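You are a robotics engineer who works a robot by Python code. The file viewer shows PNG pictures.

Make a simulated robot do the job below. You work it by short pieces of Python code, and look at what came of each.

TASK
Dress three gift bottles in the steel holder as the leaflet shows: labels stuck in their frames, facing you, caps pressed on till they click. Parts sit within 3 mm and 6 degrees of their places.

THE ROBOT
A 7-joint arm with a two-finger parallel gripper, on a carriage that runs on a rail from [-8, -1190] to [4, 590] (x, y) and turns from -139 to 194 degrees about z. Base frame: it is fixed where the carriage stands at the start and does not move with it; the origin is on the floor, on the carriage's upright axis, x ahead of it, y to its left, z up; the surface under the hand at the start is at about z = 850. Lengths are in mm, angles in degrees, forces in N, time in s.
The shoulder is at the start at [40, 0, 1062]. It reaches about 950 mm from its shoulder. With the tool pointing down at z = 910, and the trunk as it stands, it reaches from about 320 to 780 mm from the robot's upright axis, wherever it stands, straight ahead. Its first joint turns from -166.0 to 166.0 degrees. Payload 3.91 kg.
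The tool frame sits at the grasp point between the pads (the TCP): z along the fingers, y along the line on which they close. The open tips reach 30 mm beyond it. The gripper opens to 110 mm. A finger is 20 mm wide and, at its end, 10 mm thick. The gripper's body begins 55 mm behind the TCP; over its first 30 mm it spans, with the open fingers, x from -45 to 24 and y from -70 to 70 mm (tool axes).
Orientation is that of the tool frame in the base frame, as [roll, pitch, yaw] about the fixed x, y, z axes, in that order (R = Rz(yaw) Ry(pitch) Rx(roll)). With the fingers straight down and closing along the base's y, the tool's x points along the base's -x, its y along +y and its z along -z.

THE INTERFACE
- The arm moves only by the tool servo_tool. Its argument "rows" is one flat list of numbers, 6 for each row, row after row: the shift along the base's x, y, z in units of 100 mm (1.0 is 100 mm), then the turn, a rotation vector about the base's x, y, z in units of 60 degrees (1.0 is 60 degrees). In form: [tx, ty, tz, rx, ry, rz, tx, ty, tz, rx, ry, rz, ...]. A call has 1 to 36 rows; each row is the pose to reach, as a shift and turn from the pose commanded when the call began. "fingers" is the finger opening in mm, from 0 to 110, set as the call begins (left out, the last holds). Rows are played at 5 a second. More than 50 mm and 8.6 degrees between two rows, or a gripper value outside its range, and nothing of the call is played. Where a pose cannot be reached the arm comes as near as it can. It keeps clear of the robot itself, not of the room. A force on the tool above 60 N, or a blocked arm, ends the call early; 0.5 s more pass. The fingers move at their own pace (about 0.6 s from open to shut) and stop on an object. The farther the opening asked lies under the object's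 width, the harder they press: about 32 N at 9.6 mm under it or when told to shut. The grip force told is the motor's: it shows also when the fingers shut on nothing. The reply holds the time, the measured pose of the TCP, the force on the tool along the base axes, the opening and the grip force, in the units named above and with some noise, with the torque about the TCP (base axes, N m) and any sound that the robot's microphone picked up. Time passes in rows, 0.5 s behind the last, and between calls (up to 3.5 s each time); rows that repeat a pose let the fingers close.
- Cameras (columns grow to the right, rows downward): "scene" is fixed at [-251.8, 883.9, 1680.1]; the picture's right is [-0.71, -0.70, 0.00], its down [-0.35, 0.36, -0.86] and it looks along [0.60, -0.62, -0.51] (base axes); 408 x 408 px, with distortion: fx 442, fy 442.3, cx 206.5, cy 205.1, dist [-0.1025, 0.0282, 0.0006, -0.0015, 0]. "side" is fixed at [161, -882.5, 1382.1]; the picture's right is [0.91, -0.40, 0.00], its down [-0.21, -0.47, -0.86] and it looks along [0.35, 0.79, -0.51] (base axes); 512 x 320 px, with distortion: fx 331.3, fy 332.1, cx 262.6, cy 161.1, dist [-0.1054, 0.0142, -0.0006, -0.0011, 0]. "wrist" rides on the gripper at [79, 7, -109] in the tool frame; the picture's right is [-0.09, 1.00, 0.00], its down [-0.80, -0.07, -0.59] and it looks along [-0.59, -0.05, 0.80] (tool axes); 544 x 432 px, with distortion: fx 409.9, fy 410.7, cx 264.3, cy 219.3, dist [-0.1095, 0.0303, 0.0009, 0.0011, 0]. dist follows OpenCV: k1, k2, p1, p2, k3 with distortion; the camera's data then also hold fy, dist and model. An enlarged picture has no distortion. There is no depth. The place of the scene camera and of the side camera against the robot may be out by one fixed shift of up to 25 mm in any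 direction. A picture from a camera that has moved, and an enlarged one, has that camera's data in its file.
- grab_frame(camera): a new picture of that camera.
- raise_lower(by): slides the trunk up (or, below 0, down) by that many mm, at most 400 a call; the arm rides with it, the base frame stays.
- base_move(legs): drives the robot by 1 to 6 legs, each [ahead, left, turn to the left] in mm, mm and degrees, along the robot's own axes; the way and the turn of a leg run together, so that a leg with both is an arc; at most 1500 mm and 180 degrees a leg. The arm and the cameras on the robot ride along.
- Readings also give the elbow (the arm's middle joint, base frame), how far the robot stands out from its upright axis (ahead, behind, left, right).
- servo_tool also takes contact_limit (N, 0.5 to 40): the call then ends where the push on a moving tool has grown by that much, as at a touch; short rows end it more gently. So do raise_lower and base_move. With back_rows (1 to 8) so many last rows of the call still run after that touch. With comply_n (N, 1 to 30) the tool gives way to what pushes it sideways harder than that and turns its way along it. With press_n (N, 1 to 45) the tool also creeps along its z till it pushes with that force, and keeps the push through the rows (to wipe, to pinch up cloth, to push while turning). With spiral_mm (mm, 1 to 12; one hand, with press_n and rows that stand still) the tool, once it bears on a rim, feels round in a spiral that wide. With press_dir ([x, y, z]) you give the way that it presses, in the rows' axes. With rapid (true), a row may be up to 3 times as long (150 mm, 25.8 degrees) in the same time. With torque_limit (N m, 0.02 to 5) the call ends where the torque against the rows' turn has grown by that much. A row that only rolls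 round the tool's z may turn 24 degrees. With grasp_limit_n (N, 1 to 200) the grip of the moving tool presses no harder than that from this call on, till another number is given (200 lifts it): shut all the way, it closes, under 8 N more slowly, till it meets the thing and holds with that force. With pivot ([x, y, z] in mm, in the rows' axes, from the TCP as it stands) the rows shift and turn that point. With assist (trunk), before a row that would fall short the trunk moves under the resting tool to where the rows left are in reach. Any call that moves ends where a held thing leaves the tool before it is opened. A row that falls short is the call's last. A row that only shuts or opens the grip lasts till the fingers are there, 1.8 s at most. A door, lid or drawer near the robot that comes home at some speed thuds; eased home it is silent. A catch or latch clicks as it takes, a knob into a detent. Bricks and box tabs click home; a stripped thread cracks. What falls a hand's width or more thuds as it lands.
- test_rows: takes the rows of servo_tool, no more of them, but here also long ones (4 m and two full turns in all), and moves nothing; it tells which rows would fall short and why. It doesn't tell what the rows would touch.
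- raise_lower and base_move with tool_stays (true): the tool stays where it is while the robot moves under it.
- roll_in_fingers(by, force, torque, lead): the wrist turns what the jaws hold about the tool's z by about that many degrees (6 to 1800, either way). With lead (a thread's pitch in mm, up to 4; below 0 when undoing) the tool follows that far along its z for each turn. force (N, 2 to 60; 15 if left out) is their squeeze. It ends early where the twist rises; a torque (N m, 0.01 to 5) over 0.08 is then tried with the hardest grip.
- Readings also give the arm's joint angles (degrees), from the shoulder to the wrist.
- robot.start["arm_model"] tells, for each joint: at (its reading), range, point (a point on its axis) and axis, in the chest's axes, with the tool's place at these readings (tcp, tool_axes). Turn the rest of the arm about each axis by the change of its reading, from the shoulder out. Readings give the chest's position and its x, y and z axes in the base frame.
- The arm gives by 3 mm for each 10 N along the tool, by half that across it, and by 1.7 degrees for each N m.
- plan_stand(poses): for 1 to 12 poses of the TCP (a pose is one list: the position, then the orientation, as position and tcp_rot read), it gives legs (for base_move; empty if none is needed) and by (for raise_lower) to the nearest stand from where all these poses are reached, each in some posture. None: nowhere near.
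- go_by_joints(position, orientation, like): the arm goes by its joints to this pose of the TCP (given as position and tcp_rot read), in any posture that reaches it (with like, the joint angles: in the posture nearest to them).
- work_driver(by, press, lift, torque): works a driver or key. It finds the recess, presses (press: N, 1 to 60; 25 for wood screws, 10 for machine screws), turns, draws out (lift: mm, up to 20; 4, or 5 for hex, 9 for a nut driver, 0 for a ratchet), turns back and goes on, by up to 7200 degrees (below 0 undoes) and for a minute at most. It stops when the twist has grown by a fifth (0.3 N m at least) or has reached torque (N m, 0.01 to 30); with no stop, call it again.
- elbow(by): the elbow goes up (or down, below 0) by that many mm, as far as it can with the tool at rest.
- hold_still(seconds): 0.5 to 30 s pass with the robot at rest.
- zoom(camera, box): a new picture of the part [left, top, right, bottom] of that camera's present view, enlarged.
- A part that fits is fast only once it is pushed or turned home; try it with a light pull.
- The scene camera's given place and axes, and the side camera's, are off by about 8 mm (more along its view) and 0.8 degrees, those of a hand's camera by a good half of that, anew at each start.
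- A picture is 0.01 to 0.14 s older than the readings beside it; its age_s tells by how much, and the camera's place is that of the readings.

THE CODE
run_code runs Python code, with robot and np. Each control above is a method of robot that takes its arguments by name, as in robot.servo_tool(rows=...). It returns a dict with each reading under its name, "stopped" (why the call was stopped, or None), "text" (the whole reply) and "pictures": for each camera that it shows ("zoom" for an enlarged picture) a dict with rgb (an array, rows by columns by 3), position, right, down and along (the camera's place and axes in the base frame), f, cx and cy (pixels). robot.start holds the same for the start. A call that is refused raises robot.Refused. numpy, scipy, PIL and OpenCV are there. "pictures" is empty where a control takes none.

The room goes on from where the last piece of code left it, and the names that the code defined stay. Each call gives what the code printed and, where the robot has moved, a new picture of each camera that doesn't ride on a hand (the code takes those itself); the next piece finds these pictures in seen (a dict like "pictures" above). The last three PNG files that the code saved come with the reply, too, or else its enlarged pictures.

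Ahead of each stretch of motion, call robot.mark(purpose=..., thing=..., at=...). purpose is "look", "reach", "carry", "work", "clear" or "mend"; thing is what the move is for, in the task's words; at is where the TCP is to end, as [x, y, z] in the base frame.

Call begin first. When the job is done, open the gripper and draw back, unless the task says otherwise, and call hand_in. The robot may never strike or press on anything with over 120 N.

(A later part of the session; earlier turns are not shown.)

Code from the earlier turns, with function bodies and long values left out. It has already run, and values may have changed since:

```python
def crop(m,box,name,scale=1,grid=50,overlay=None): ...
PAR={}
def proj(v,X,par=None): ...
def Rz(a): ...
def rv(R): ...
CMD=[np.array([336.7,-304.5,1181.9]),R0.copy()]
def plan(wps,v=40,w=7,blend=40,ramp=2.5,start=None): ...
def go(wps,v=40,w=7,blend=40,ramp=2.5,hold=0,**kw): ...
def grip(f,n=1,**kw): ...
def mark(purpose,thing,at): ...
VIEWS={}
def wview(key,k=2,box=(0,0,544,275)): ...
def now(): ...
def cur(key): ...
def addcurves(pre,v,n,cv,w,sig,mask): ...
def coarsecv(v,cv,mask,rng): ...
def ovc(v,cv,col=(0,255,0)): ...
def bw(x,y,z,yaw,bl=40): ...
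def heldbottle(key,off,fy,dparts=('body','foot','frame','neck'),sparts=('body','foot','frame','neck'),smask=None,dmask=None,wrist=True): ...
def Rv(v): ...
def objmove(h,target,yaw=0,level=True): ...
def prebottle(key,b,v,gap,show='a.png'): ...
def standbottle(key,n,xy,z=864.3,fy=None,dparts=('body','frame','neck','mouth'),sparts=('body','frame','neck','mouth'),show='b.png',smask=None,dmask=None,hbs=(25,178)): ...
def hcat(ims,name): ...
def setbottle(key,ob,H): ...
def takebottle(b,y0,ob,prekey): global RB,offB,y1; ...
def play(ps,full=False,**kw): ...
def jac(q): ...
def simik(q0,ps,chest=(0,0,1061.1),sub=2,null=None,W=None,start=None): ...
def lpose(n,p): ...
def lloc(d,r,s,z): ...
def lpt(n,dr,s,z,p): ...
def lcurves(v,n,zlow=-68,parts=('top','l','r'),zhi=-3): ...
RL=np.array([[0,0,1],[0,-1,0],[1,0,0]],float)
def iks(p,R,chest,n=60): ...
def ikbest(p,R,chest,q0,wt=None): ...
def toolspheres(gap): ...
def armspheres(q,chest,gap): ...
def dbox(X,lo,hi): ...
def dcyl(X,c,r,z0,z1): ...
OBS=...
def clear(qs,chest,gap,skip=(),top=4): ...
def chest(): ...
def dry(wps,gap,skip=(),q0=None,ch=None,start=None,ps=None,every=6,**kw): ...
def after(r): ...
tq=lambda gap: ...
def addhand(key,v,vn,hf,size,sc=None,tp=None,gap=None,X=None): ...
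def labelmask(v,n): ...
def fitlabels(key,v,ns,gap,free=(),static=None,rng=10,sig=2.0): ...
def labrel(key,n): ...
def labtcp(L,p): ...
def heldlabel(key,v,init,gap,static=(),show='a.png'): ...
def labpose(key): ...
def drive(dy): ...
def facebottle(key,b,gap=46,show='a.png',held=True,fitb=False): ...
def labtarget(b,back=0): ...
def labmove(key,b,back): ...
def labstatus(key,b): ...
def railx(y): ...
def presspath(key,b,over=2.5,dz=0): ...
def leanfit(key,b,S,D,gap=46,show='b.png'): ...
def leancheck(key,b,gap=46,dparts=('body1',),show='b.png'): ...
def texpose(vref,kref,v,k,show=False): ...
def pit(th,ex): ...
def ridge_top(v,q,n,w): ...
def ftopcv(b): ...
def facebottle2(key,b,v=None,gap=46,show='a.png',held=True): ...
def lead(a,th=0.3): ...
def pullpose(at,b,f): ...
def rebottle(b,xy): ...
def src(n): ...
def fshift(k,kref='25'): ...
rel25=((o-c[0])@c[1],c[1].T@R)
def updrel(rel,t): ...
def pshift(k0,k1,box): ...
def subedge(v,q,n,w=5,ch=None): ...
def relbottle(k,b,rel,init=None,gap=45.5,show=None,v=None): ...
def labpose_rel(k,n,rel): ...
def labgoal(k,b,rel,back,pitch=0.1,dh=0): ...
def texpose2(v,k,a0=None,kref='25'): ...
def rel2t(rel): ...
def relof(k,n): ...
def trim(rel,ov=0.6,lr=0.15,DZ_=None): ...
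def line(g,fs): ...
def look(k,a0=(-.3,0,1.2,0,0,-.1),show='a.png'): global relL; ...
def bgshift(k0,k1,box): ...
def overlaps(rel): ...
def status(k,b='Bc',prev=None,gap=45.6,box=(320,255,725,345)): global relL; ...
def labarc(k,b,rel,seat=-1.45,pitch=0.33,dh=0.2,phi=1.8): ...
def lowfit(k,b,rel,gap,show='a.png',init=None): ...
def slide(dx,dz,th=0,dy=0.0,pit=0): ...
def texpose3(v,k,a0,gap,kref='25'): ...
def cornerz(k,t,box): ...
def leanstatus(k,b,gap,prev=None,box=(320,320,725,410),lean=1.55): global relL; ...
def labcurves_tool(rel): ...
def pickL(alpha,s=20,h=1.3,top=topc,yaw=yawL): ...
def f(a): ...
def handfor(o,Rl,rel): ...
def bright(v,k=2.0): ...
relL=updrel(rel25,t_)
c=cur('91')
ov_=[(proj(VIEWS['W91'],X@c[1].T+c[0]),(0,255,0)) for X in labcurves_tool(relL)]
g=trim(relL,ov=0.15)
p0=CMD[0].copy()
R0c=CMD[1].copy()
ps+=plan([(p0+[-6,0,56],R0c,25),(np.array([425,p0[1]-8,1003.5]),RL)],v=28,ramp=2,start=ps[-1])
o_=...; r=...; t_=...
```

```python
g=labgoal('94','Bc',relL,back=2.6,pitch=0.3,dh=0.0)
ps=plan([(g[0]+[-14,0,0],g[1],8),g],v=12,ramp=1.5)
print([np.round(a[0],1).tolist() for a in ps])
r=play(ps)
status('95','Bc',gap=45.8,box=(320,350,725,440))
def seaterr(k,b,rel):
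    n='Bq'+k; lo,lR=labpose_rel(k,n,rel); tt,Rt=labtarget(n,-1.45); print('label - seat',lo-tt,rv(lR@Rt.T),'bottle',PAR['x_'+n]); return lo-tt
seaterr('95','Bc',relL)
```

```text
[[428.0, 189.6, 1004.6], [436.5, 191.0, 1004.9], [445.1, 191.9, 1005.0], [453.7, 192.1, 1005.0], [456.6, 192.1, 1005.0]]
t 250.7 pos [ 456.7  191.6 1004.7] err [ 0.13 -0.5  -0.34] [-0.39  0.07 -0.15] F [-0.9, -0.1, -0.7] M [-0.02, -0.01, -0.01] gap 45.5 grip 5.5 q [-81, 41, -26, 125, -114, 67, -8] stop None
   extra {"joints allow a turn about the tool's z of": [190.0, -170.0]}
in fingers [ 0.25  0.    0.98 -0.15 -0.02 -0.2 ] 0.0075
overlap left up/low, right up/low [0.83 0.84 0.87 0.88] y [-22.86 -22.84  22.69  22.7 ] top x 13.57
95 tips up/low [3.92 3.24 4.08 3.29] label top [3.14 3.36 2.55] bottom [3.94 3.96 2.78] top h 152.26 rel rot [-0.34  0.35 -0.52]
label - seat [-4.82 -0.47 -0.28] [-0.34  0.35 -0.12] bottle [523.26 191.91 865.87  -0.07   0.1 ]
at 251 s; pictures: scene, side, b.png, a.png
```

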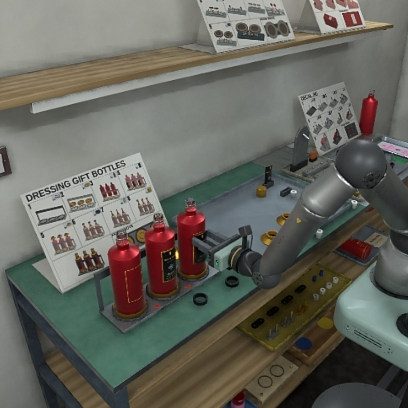

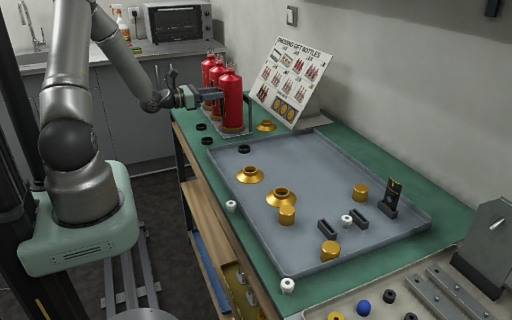

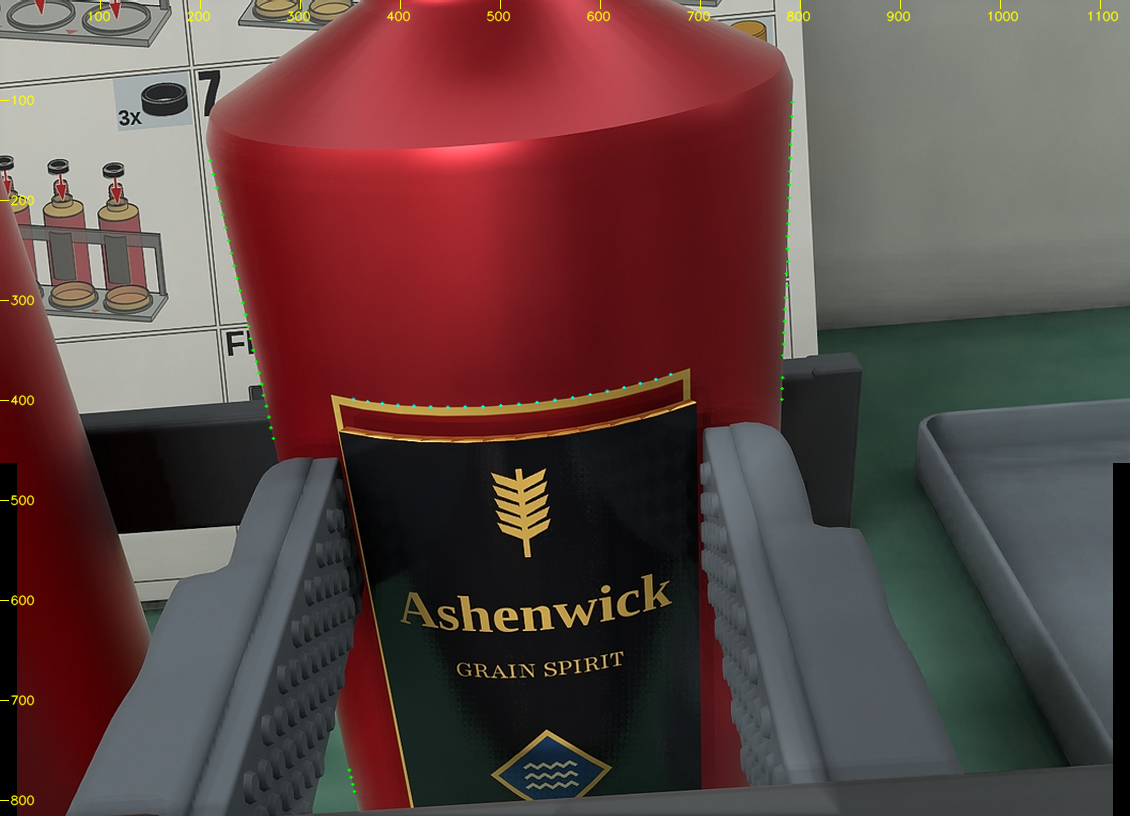

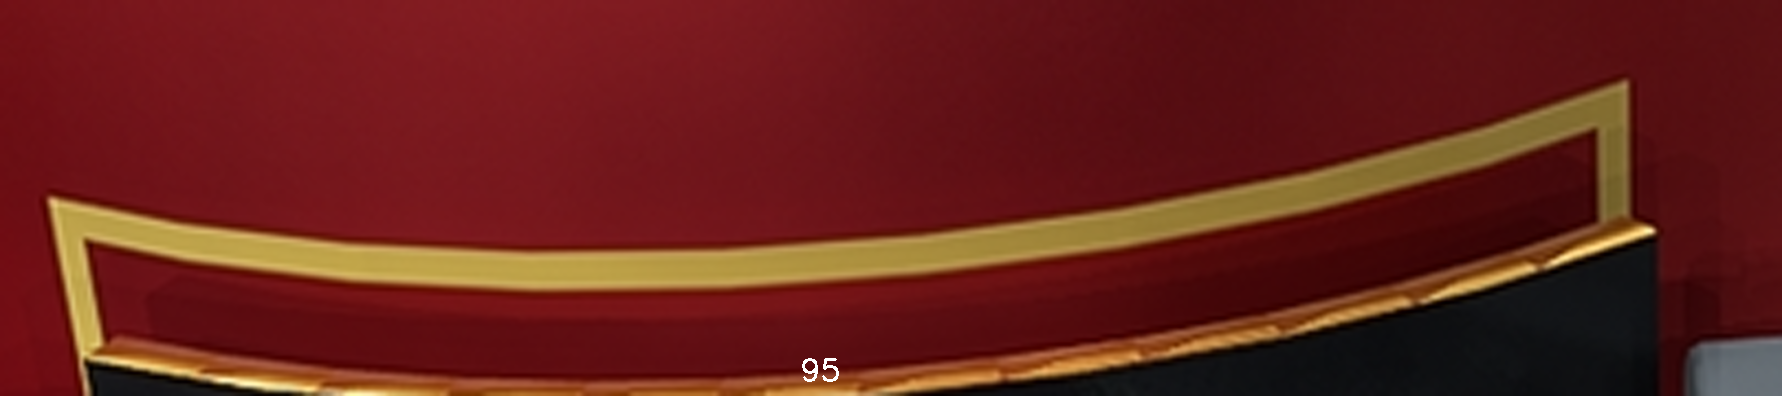

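```python
g=labgoal('95','Bc',relL,back=1.0,pitch=0.4,dh=0.0); print(g[0]-CMD[0],rv(g[1]@CMD[1].T))
r=play(line(g,(0.5,0.9,1)))
status('96','Bc',gap=45.8,box=(320,350,725,440)); seaterr('96','Bc',relL)
```

```text
[2.36 0.5  0.31] [0.34 0.05 0.12]
t 251.4 pos [ 458.4  192.4 1006.4] err [-0.53 -0.2   1.05] [ 0.05 -0.01 -0.27] F [-0.1, -0.4, -0.1] M [-0.03, -0.02, -0.03] gap 45.5 grip 5.2 q [-81, 41, -26, 125, -115, 67, -7] stop None
   extra {"joints allow a turn about the tool's z of": [190.0, -170.0]}
in fingers [ 0.26  0.    0.97 -0.16 -0.02 -0.19] 0.008
overlap left up/low, right up/low [0.84 0.85 0.89 0.89] y [-22.85 -22.84  22.69  22.71] top x 13.58
96 tips up/low [1.45 1.48 1.48 1.68] label top [0.69 0.86 0.75] bottom [0.92 1.55 1.68] top h 153.12 rel rot [ 0.39  0.4  -0.51]
label - seat [-2.32  0.14  0.56] [ 0.39  0.4  -0.11] bottle [523.29 192.04 865.9   -0.     0.03]
at 251 s; pictures: scene, side, b.png, a.png
```

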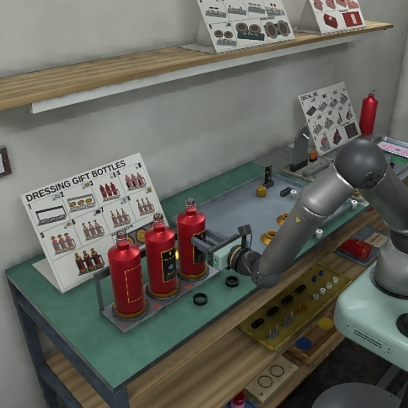

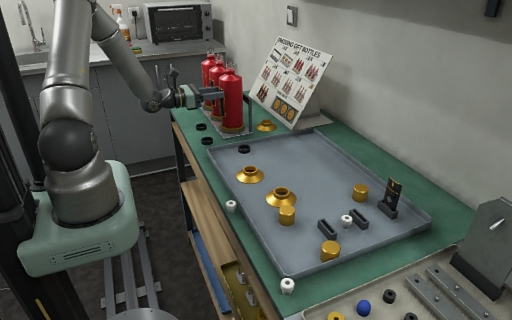

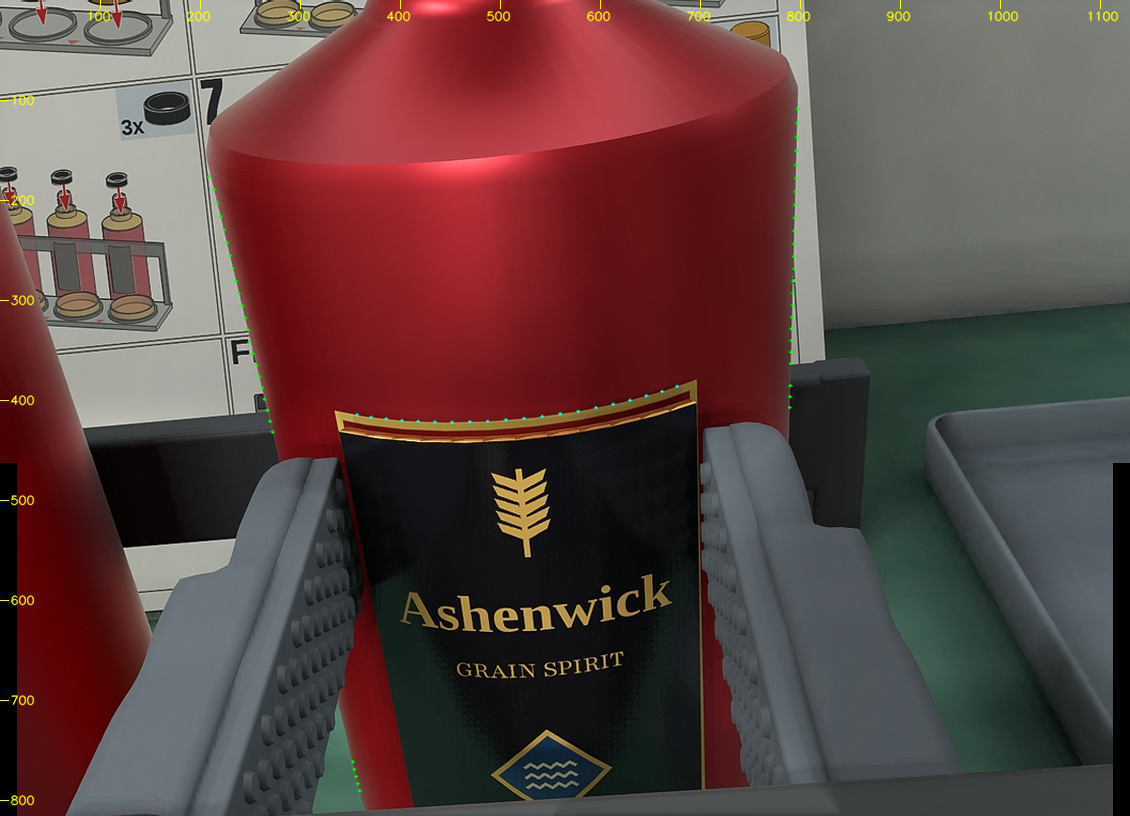

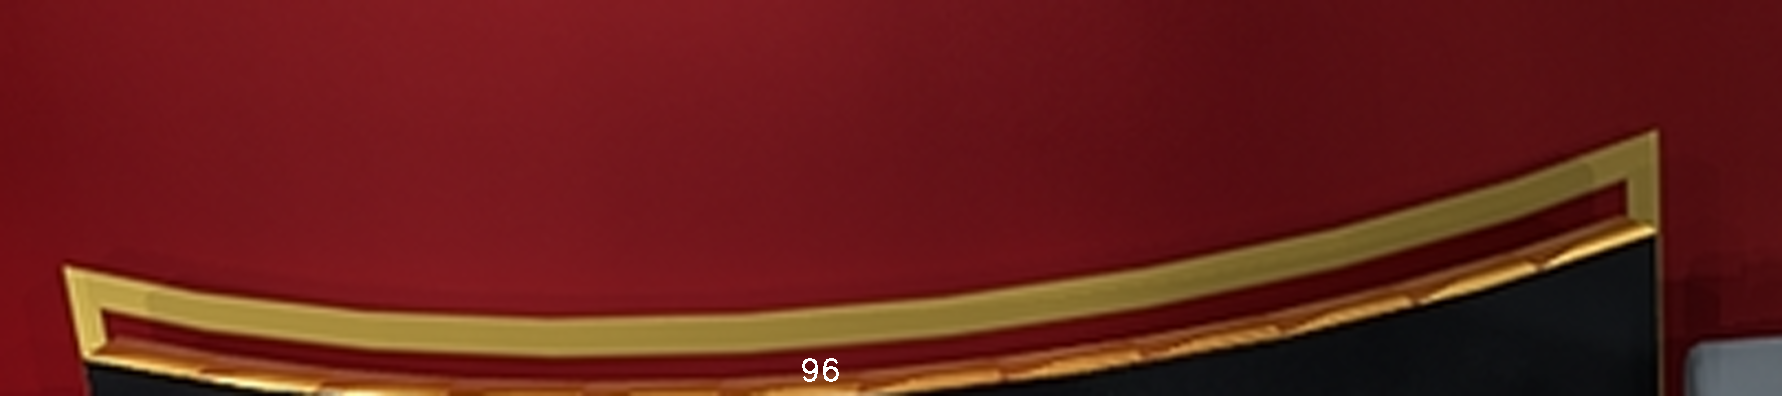

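```python
p0=CMD[0].copy(); R0c=CMD[1].copy()
mark('work','label',p0+[3.1,0,0])
r=play([(p0+[d_,0,0],R0c) for d_ in (1.4,2.5,3.1,3.1,3.1)],grasp_limit_n=2)
status('97','Bc',prev='96',gap=45.8,box=(320,350,725,440)); seaterr('97','Bc',relL)
```

```text
t 252.5 pos [ 461.6  193.3 1005.9] err [-0.43  0.7   0.55] [ 0.04  0.   -0.37] F [-0.4, 0.1, 0.4] M [0.04, 0.02, 0.0] gap 45.7 grip 3.4 q [-80, 41, -27, 124, -115, 66, -7] stop None
   extra {'mean force': [-0.34, 0.01, -0.06], "joints allow a turn about the tool's z of": [190.0, -170.0]}
in fingers [ 0.25 -0.    0.97 -0.16 -0.07 -0.2 ] 0.0082
overlap left up/low, right up/low [0.83 0.85 0.87 0.9 ] y [-22.86 -22.84  22.69  22.7 ] top x 13.57
code40:6: RuntimeWarning: invalid value encountered in arccos
  o,R=fpose(n,p); c=R.T@(vpose(v,p)[0]-o); a=np.arctan2(c[1],c[0])+side*np.arccos(r/np.hypot(c[0],c[1]))
97 tips up/low [-0.42 -0.57 -0.39 -0.38] label top [-1.22 -1.54 -1.34] bottom [-0.92 -0.75 -0.33] top h 153.11 rel rot [ 0.38  0.46 -0.6 ]
label - seat [0.08 0.01 0.55] [ 0.38  0.46 -0.2 ] bottle [523.83 192.37 865.67   0.01   0.03]
at 253 s; pictures: scene, side, b.png, a.png
```

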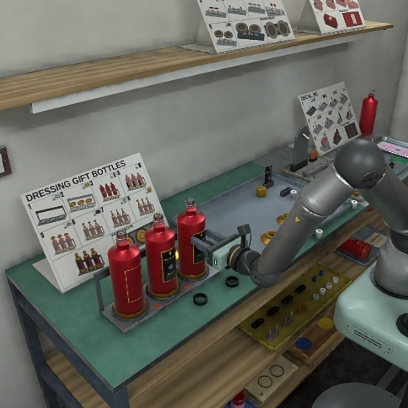

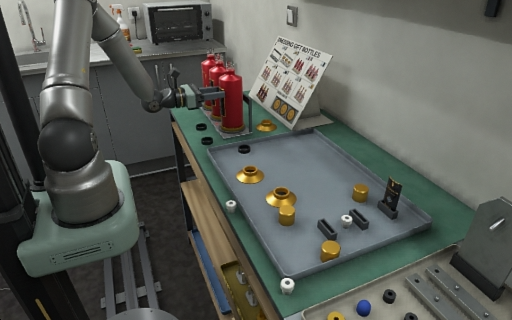

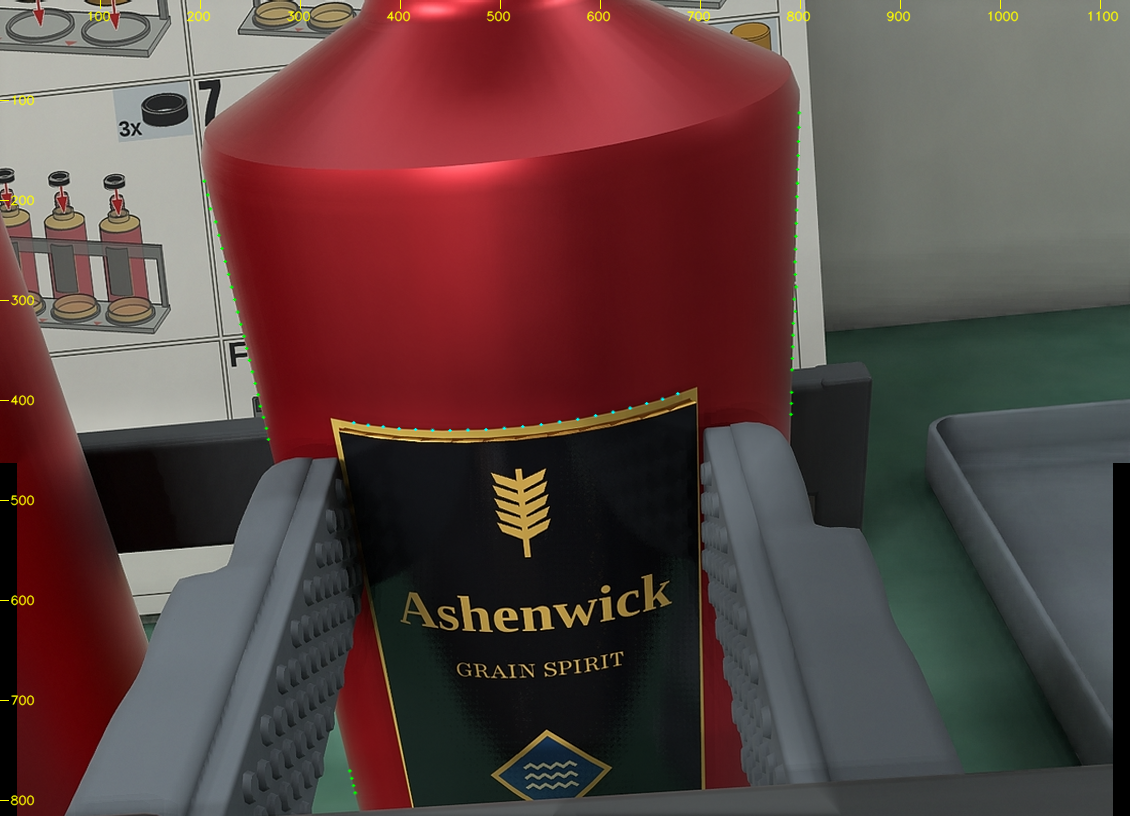

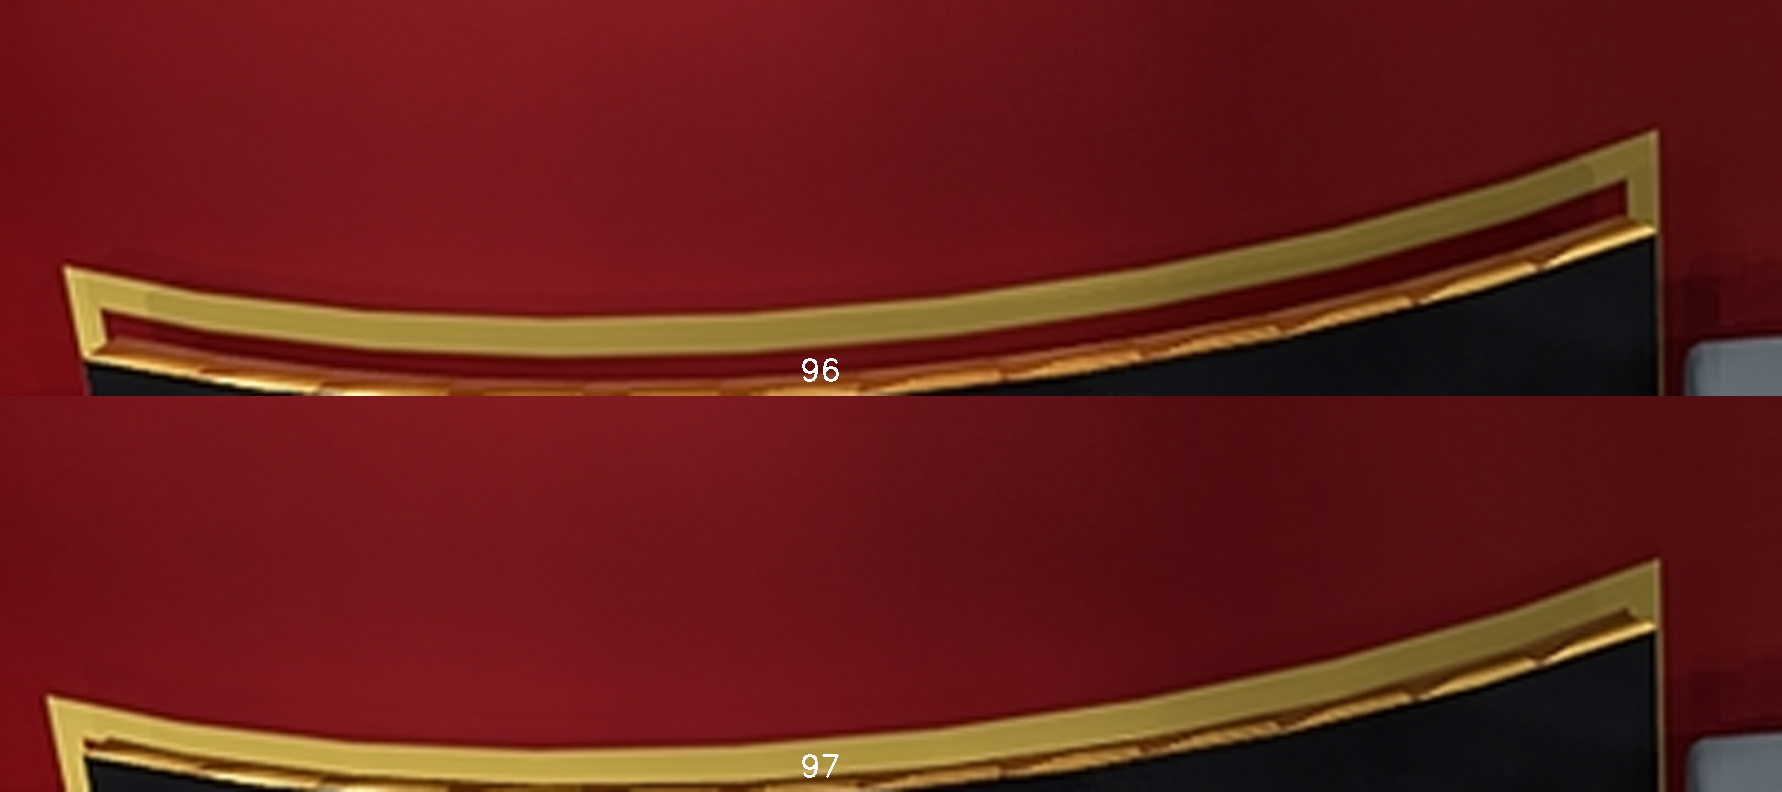

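```python
p0=CMD[0].copy(); R0c=CMD[1].copy()
r=play([(p0+[d_,0,0],R0c) for d_ in (0.8,0.8,0.8)])
status('98','Bc',prev='97',gap=45.8,box=(320,350,725,440)); seaterr('98','Bc',relL)
```

```text
t 253.2 pos [ 462.4  191.5 1004.5] err [-0.43 -1.1  -0.85] [ 0.06 -0.01 -0.37] F [-2.3, 0.2, 1.6] M [0.05, -0.05, -0.06] gap 45.7 grip 4.1 q [-80, 41, -27, 124, -115, 66, -7] stop None
   extra {'mean force': [-1.76, 0.12, 1.13], "joints allow a turn about the tool's z of": [190.0, -170.0]}
in fingers [ 0.26  0.    0.92 -0.16 -0.33 -0.2 ] 0.0079
overlap left up/low, right up/low [0.83 0.95 0.88 1.  ] y [-22.85 -22.84  22.69  22.71] top x 13.58
98 tips up/low [-0.41 -0.55 -0.45 -0.42] label top [-1.21 -1.52 -1.32] bottom [-0.88 -0.7  -0.29] top h 153.13 rel rot [ 0.38  0.48 -0.57]
label - seat [0.06 0.   0.57] [ 0.38  0.48 -0.17] bottle [523.95 191.76 865.38   0.     0.24]
at 253 s; pictures: scene, side, b.png, a.png
```

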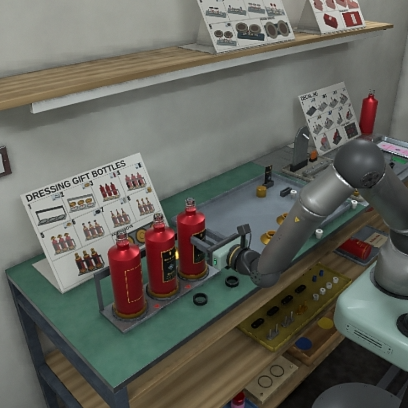

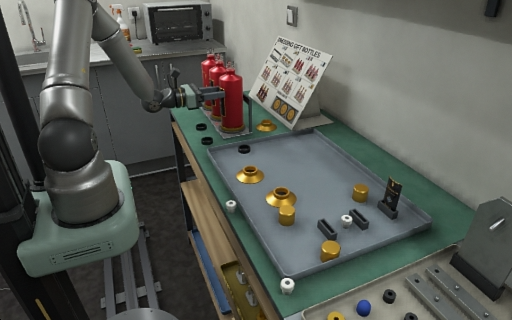

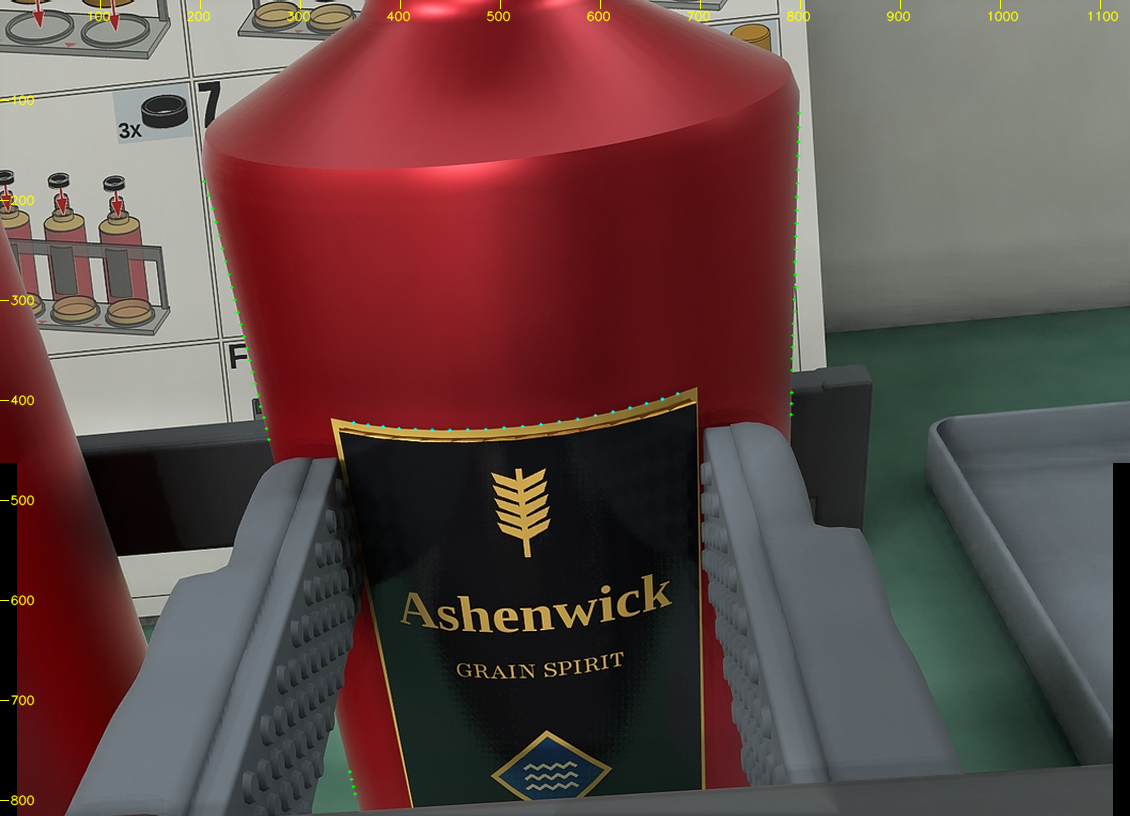

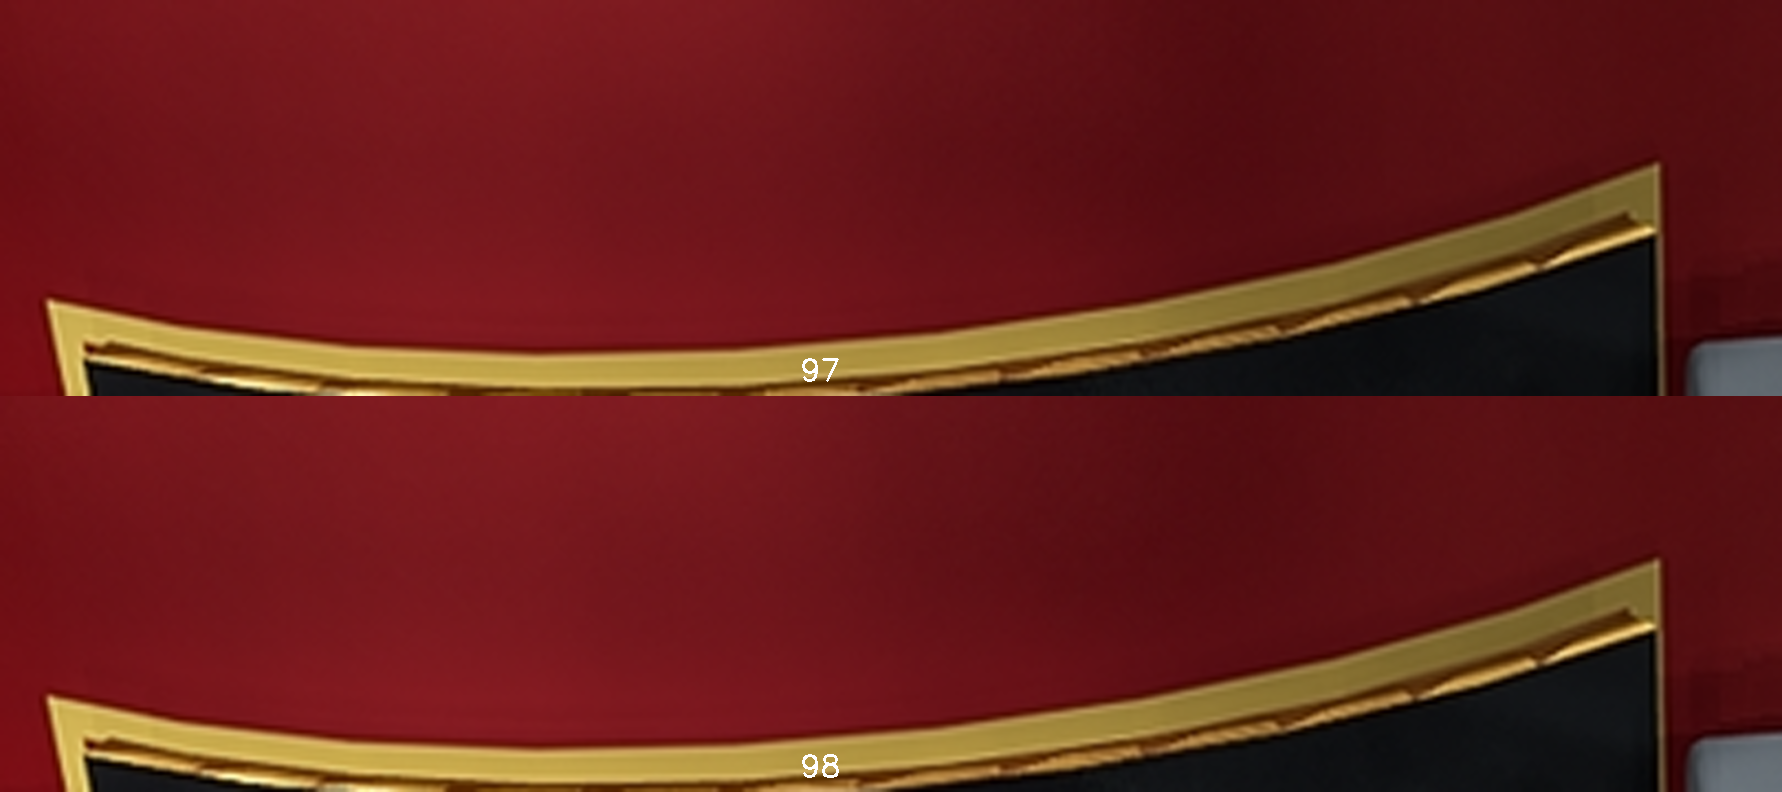

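```python
mark('clear','label',CMD[0]+[-40,0,0])
r=grip(54,2)
v=wview('99',3,(95,0,450,260)); crop(v,[0,0,3000,3000],'a.png',1,100)
t2,e2=texpose2(v,'99',rel2t(relL)); r99=updrel(rel25,t2); n=relbottle('99','Bc',r99,gap=54); seaterr('99','Bc',r99)
```

```text
t 254.0 pos [ 462.2  193.4 1005.4] err [-0.63  0.8   0.05] [-0.02 -0.08 -0.37] F [-0.5, -0.2, 0.3] M [0.02, -0.03, 0.0] gap 54.1 grip 0.0 q [-80, 42, -27, 124, -115, 66, -7] stop None
   extra {'mean force': [-1.03, 0.28, 0.46], "joints allow a turn about the tool's z of": [190.0, -170.0]}
99 tips up/low [0.62 1.24 0.6  1.42] label top [-1.21 -1.53 -1.32] bottom [-1.06 -0.89 -0.43] top h 153.12 rel rot [ 0.39  0.37 -0.61]
label - seat [0.07 0.03 0.56] [ 0.39  0.37 -0.21] bottle [523.11 191.68 865.23  -0.08   0.06]
at 254 s; pictures: scene, side, a.png
```

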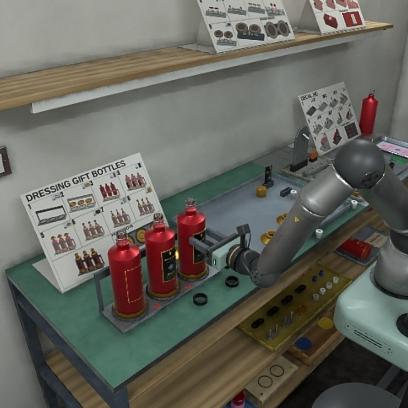

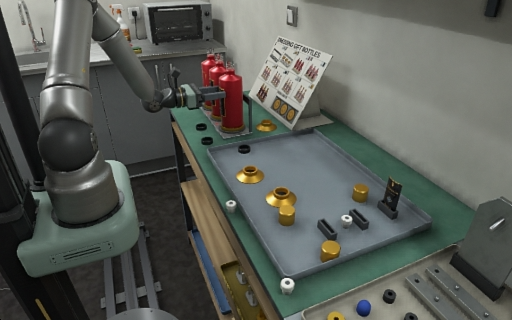

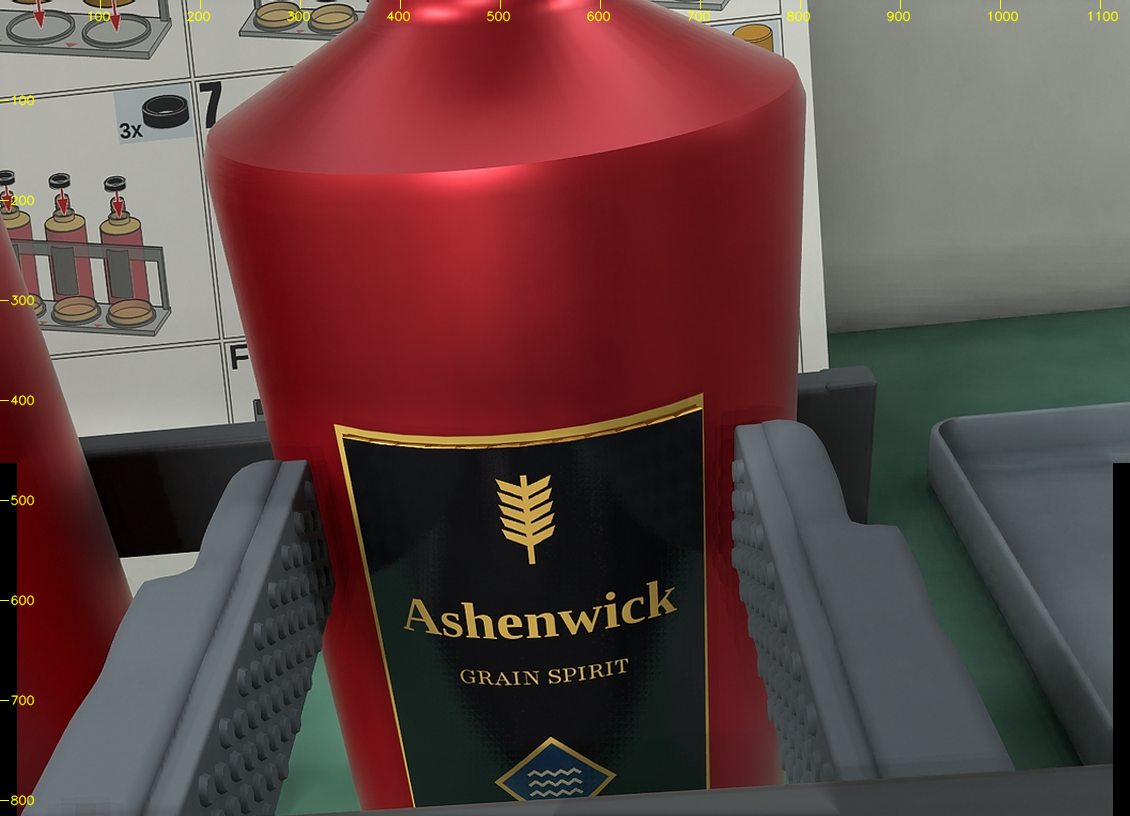

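```python
p0=CMD[0].copy(); R0c=CMD[1].copy()
w1=[(np.array([432,p0[1],1003.]),RL)]
qs=dry(w1,54,skip=('Bc',))
ch=chest().copy(); dy=-415-p0[1]; ch[1]+=dy; ch[0]-=4
pre3=(np.array([716.8-30-7,-415.0,936.4]),Rz(-0.6)@RL)
w2=[(np.array([560,-415,965.]),RL,40),(pre3[0]+[-22,0,0],pre3[1],15),pre3]
qs2=dry(w2,53,q0=qs[-1],ch=ch,start=(w1[0][0]+[-4,dy,0],RL),every=3,skip=('L3',))
qs3=dry([(pre3[0]+[7,0,0],pre3[1])],53,q0=qs2[-1],ch=ch,start=pre3,skip=('L3',)); print(dy)
```

```text
rows 3 maxerr 0.0 max dq [2. 0. 1. 2. 2. 2. 0.] margin 19.8
    [ -81   41  -26  125 -115   67   -7] [  98  118 1325]
    [ -84   41  -25  127 -113   69   -7] [  86  118 1328]
  clear [('Bb', (45, 0, 'hand')), ('rail', (79, 0, 'hand')), ('postR', (82, 0, 'hand')), ('R2', (100, 0, 'hand'))]
rows 10 maxerr 0.0 max dq [3. 3. 1. 6. 3. 2. 1.] margin 20.4
    [ -83   41  -25  127 -113   69   -7] [  86 -487 1325]
    [ -74   49  -28  117 -121   63   -4] [ 137 -468 1287]
    [ -65   58  -29  102 -125   57   -3] [ 199 -460 1234]
    [ -59   64  -30   91 -126   52   -5] [ 235 -466 1202]
    [ -59   64  -30   91 -126   52   -5] [ 235 -466 1202]
  clear [('P3', (9, 8, 'hand')), ('stand1', (13, 8, 'hand')), ('stand2', (15, 9, 'hand')), ('C2', (20, 9, 'fore'))]
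rows 2 maxerr 0.0 max dq [0. 0. 0. 1. 0. 0. 0.] margin 38.0
    [ -59   64  -30   90 -126   52   -6] [ 237 -466 1201]
    [ -58   64  -30   89 -126   51   -6] [ 239 -467 1199]
  clear [('P3', (9, 0, 'hand')), ('stand1', (13, 0, 'hand')), ('stand2', (13, 1, 'hand')), ('C2', (19, 1, 'fore'))]
-607.6002285501758
at 254 s; pictures: none, as the robot has not moved
```

```python
r=go(w1,v=22,ramp=1.5,fingers=54.0)
mark('reach','label',[686.8,-415,938.5])
r=drive(-606)
pre3=(np.array([716.8-30-8,-415.0,938.6]),Rz(-0.6)@RL)
w2=[(np.array([560,-415,968.]),RL,40),(pre3[0]+[-22,0,0],pre3[1],15),pre3]
qs2=dry(w2,54,every=4,skip=('L3',),v=36)
r=go(w2,v=36)
v=wview('100',3,(95,0,450,260))
t_,e=texpose3(v,'100',np.array([-1.5,0,9.5,0,0,0]),54); print(t_,e); relL=updrel(rel25,t_); o_=overlaps(relL)
c=cur('100'); ov_=[(proj(v,X@c[1].T+c[0]),(0,255,0)) for X in labcurves_tool(relL)]
crop(v,[250,300,800,816],'a.png',2,0,ov_)
```

```text
t 255.0 pos [ 431.9  191.6 1002.7] err [-0.1 -1.  -0.3] [0.08 0.07 0.1 ] F [-0.4, 0.0, 0.5] M [0.02, 0.02, -0.04] gap 54.1 grip 0.1 q [-83, 40, -25, 127, -113, 69, -7] stop None
   extra {"joints allow a turn about the tool's z of": [190.0, -170.0]}
t 258.6 pos [ 425.9 -411.5 1002.5] err [-0.08 -0.71  0.02] [-0.03  0.02  0.06] F [-0.6, 0.1, 0.4] M [-0.01, 0.01, -0.03] gap 54.1 grip 0.1 q [-83, 40, -25, 127, -113, 69, -7] stop None
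   base [-3.5, -754.9, 0.7] chest [-5.3, -757.3, 1062.0]
rows 10 maxerr 0.0 max dq [3. 3. 1. 6. 3. 2. 1.] margin 20.4
    [ -83   41  -25  127 -114   69   -7] [  85 -485 1325]
    [ -71   51  -28  113 -123   61   -3] [ 156 -463 1273]
    [ -59   63  -29   93 -126   53   -5] [ 230 -463 1208]
    [ -59   63  -30   91 -126   52   -5] [ 234 -465 1205]
  clear [('P3', (11, 8, 'hand')), ('stand1', (16, 9, 'hand')), ('stand2', (17, 9, 'hand')), ('C2', (22, 9, 'fore'))]
t 261.6 pos [ 679.2 -415.5  939.6] err [ 0.4 -0.5  1. ] [ 0.07 -0.19 -0.1 ] F [-0.7, -0.3, -0.3] M [0.04, -0.02, -0.02] gap 54.1 grip 0.1 q [-58, 63, -30, 91, -126, 52, -5] stop None
   extra {"joints allow a turn about the tool's z of": [220.0, -260.0]}
[-1.78 -0.49 10.29  0.23 -0.73 -0.31] 0.11692390590906143
overlap left up/low, right up/low [-8.47 -8.22 -8.74 -8.48] y [-23.38 -23.32  22.17  22.22] top x 11.54
at 262 s; pictures: scene, side, a.png
```

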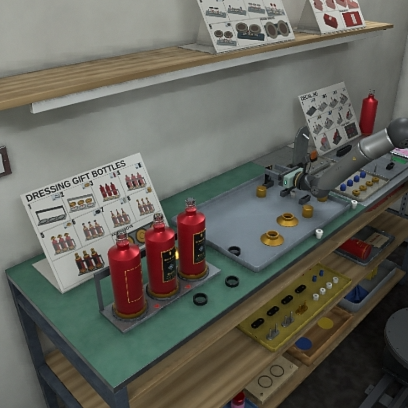

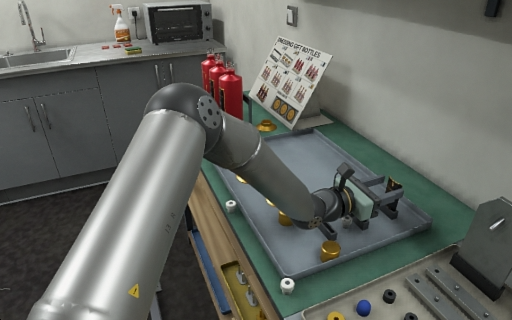

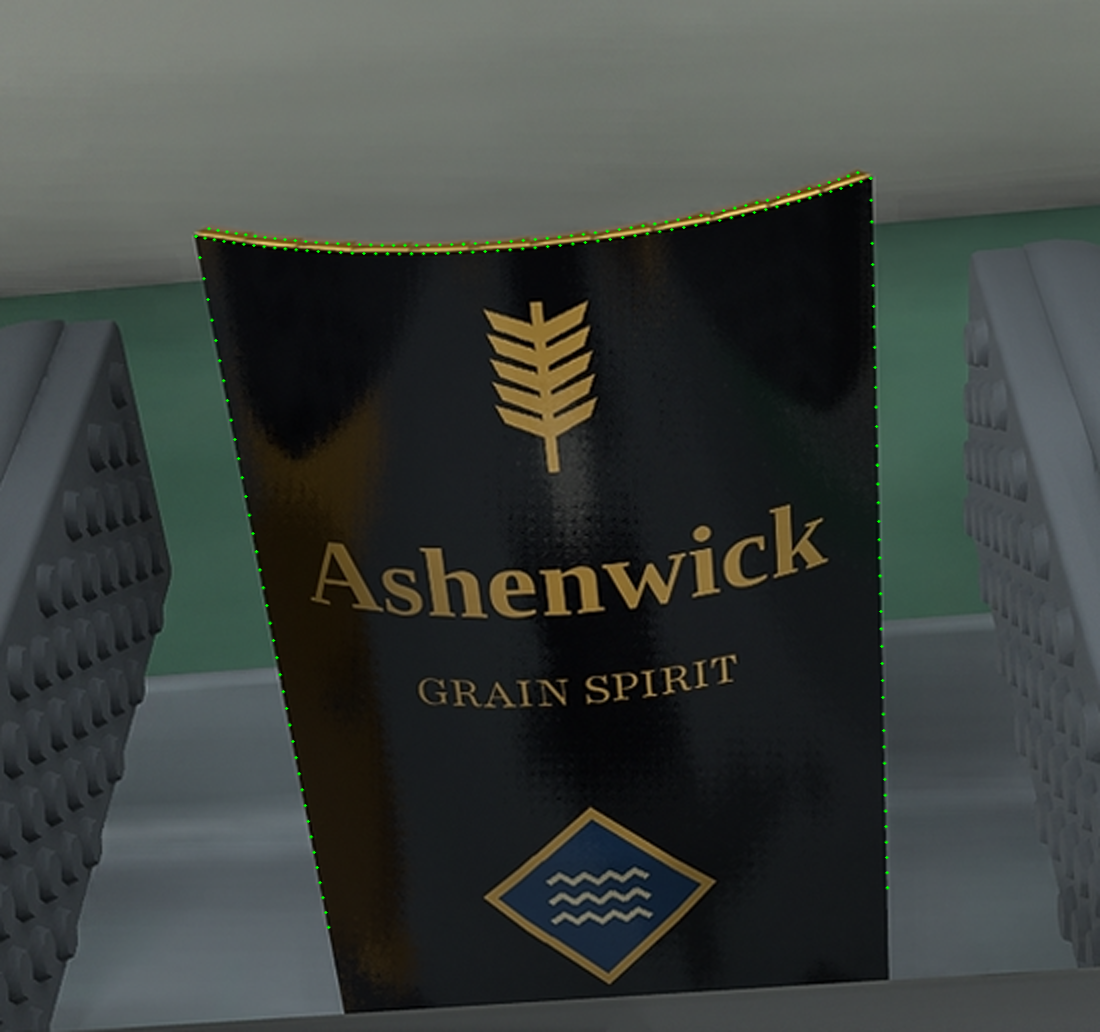

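```python
p0=CMD[0].copy(); R0c=CMD[1].copy()
r=play(line((p0+[8.45,0.1,0],R0c),(0.3,0.7,0.92,1)))
t_,o_=look('101',a0=(-1.7,0,1.6,0.2,-0.5,-0.2))
c=cur('101'); ov_=[(proj(VIEWS['W101'],X@c[1].T+c[0]),(0,255,0)) for X in labcurves_tool(relL)]
im=crop(VIEWS['W101'],[320,370,740,520],'a.png',4,0,ov_)
```

```text
t 262.7 pos [ 687.4 -415.2  938.9] err [ 0.15 -0.3   0.3 ] [ 0.06 -0.19 -0.2 ] F [-0.3, 0.7, 0.2] M [0.0, 0.02, -0.01] gap 54.1 grip 0.0 q [-58, 64, -30, 90, -126, 52, -6] stop None
   extra {"joints allow a turn about the tool's z of": [220.0, -260.0]}
101 in fingers [-13.71   0.44  20.06 -12.88 -15.27  -6.24] 0.1851
overlap left up/low, right up/low [-29.5  -24.06 -20.18 -14.74] y [-23.53 -22.05  20.63  22.12] top x -0.93
at 263 s; pictures: scene, side, a.png
```

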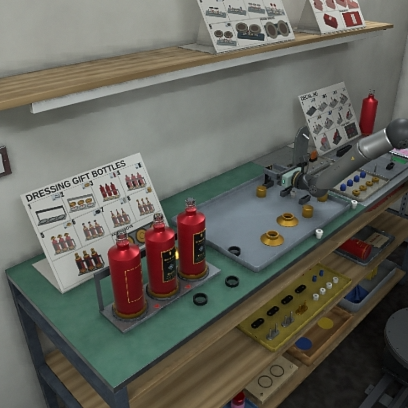

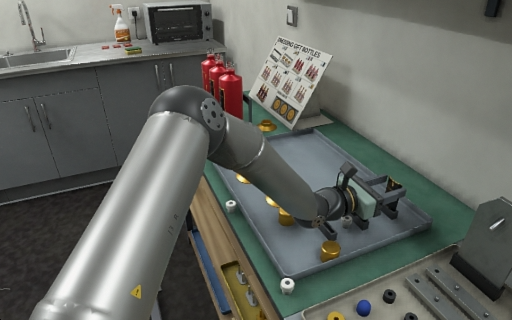

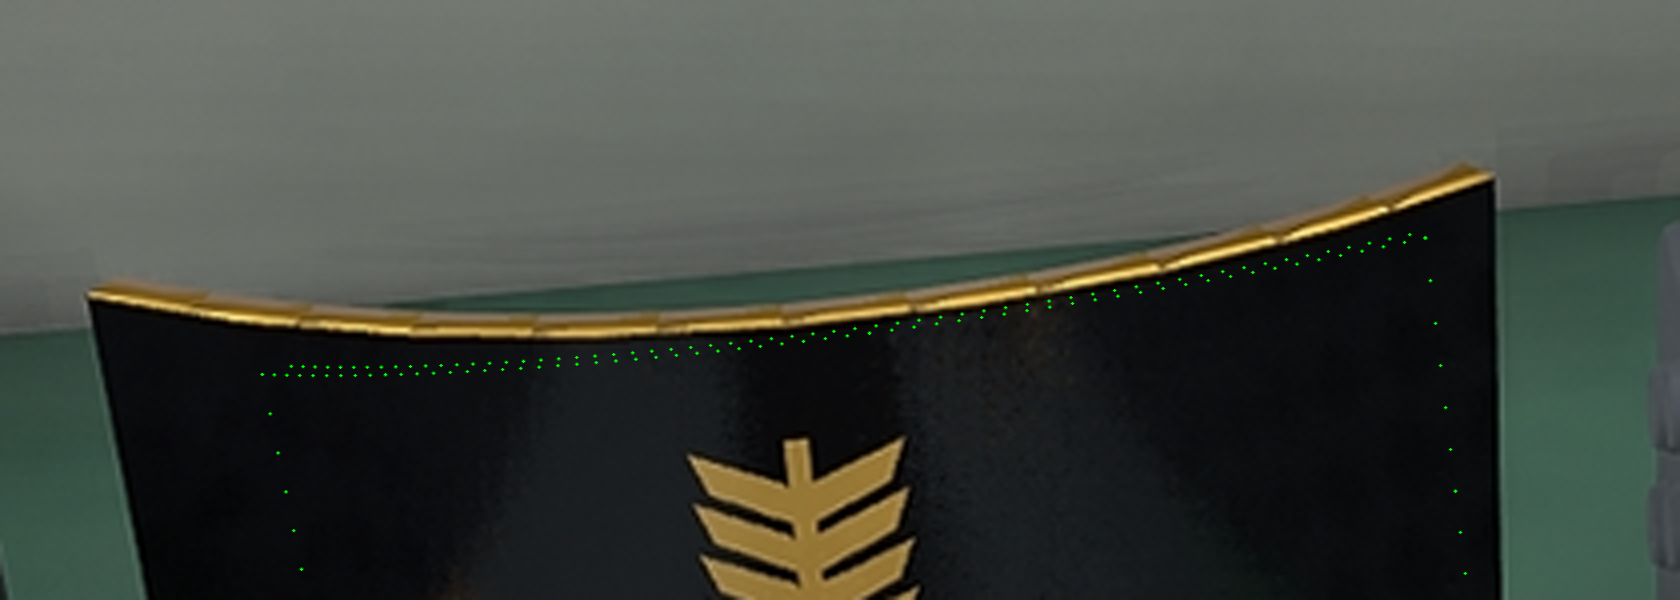

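```python
def look3(k,a0,gap,new=True,show=True):
    global relL
    v=wview(k,3,(95,0,450,260)) if new else VIEWS['W'+k]
    t,e=texpose3(v,k,np.array(a0,float),gap); print(k,'in fingers',t,round(e,4)); relL=updrel(rel25,t); o=overlaps(relL)
    if show:
        c=cur(k); crop(v,[320,370,740,520],'a.png',4,0,[(proj(v,X@c[1].T+c[0]),(0,255,0)) for X in labcurves_tool(relL)])
    return t,o
t_,o_=look3('101',(-1.7,0,1.6,0.2,-0.5,-0.2),54,new=False)
```

```text
101 in fingers [-2.13 -0.23  2.49  0.25 -0.73 -0.31] 0.1165
overlap left up/low, right up/low [-0.67 -0.42 -0.95 -0.7 ] y [-23.11 -23.05  22.44  22.49] top x 11.19
at 263 s; pictures: a.png
```

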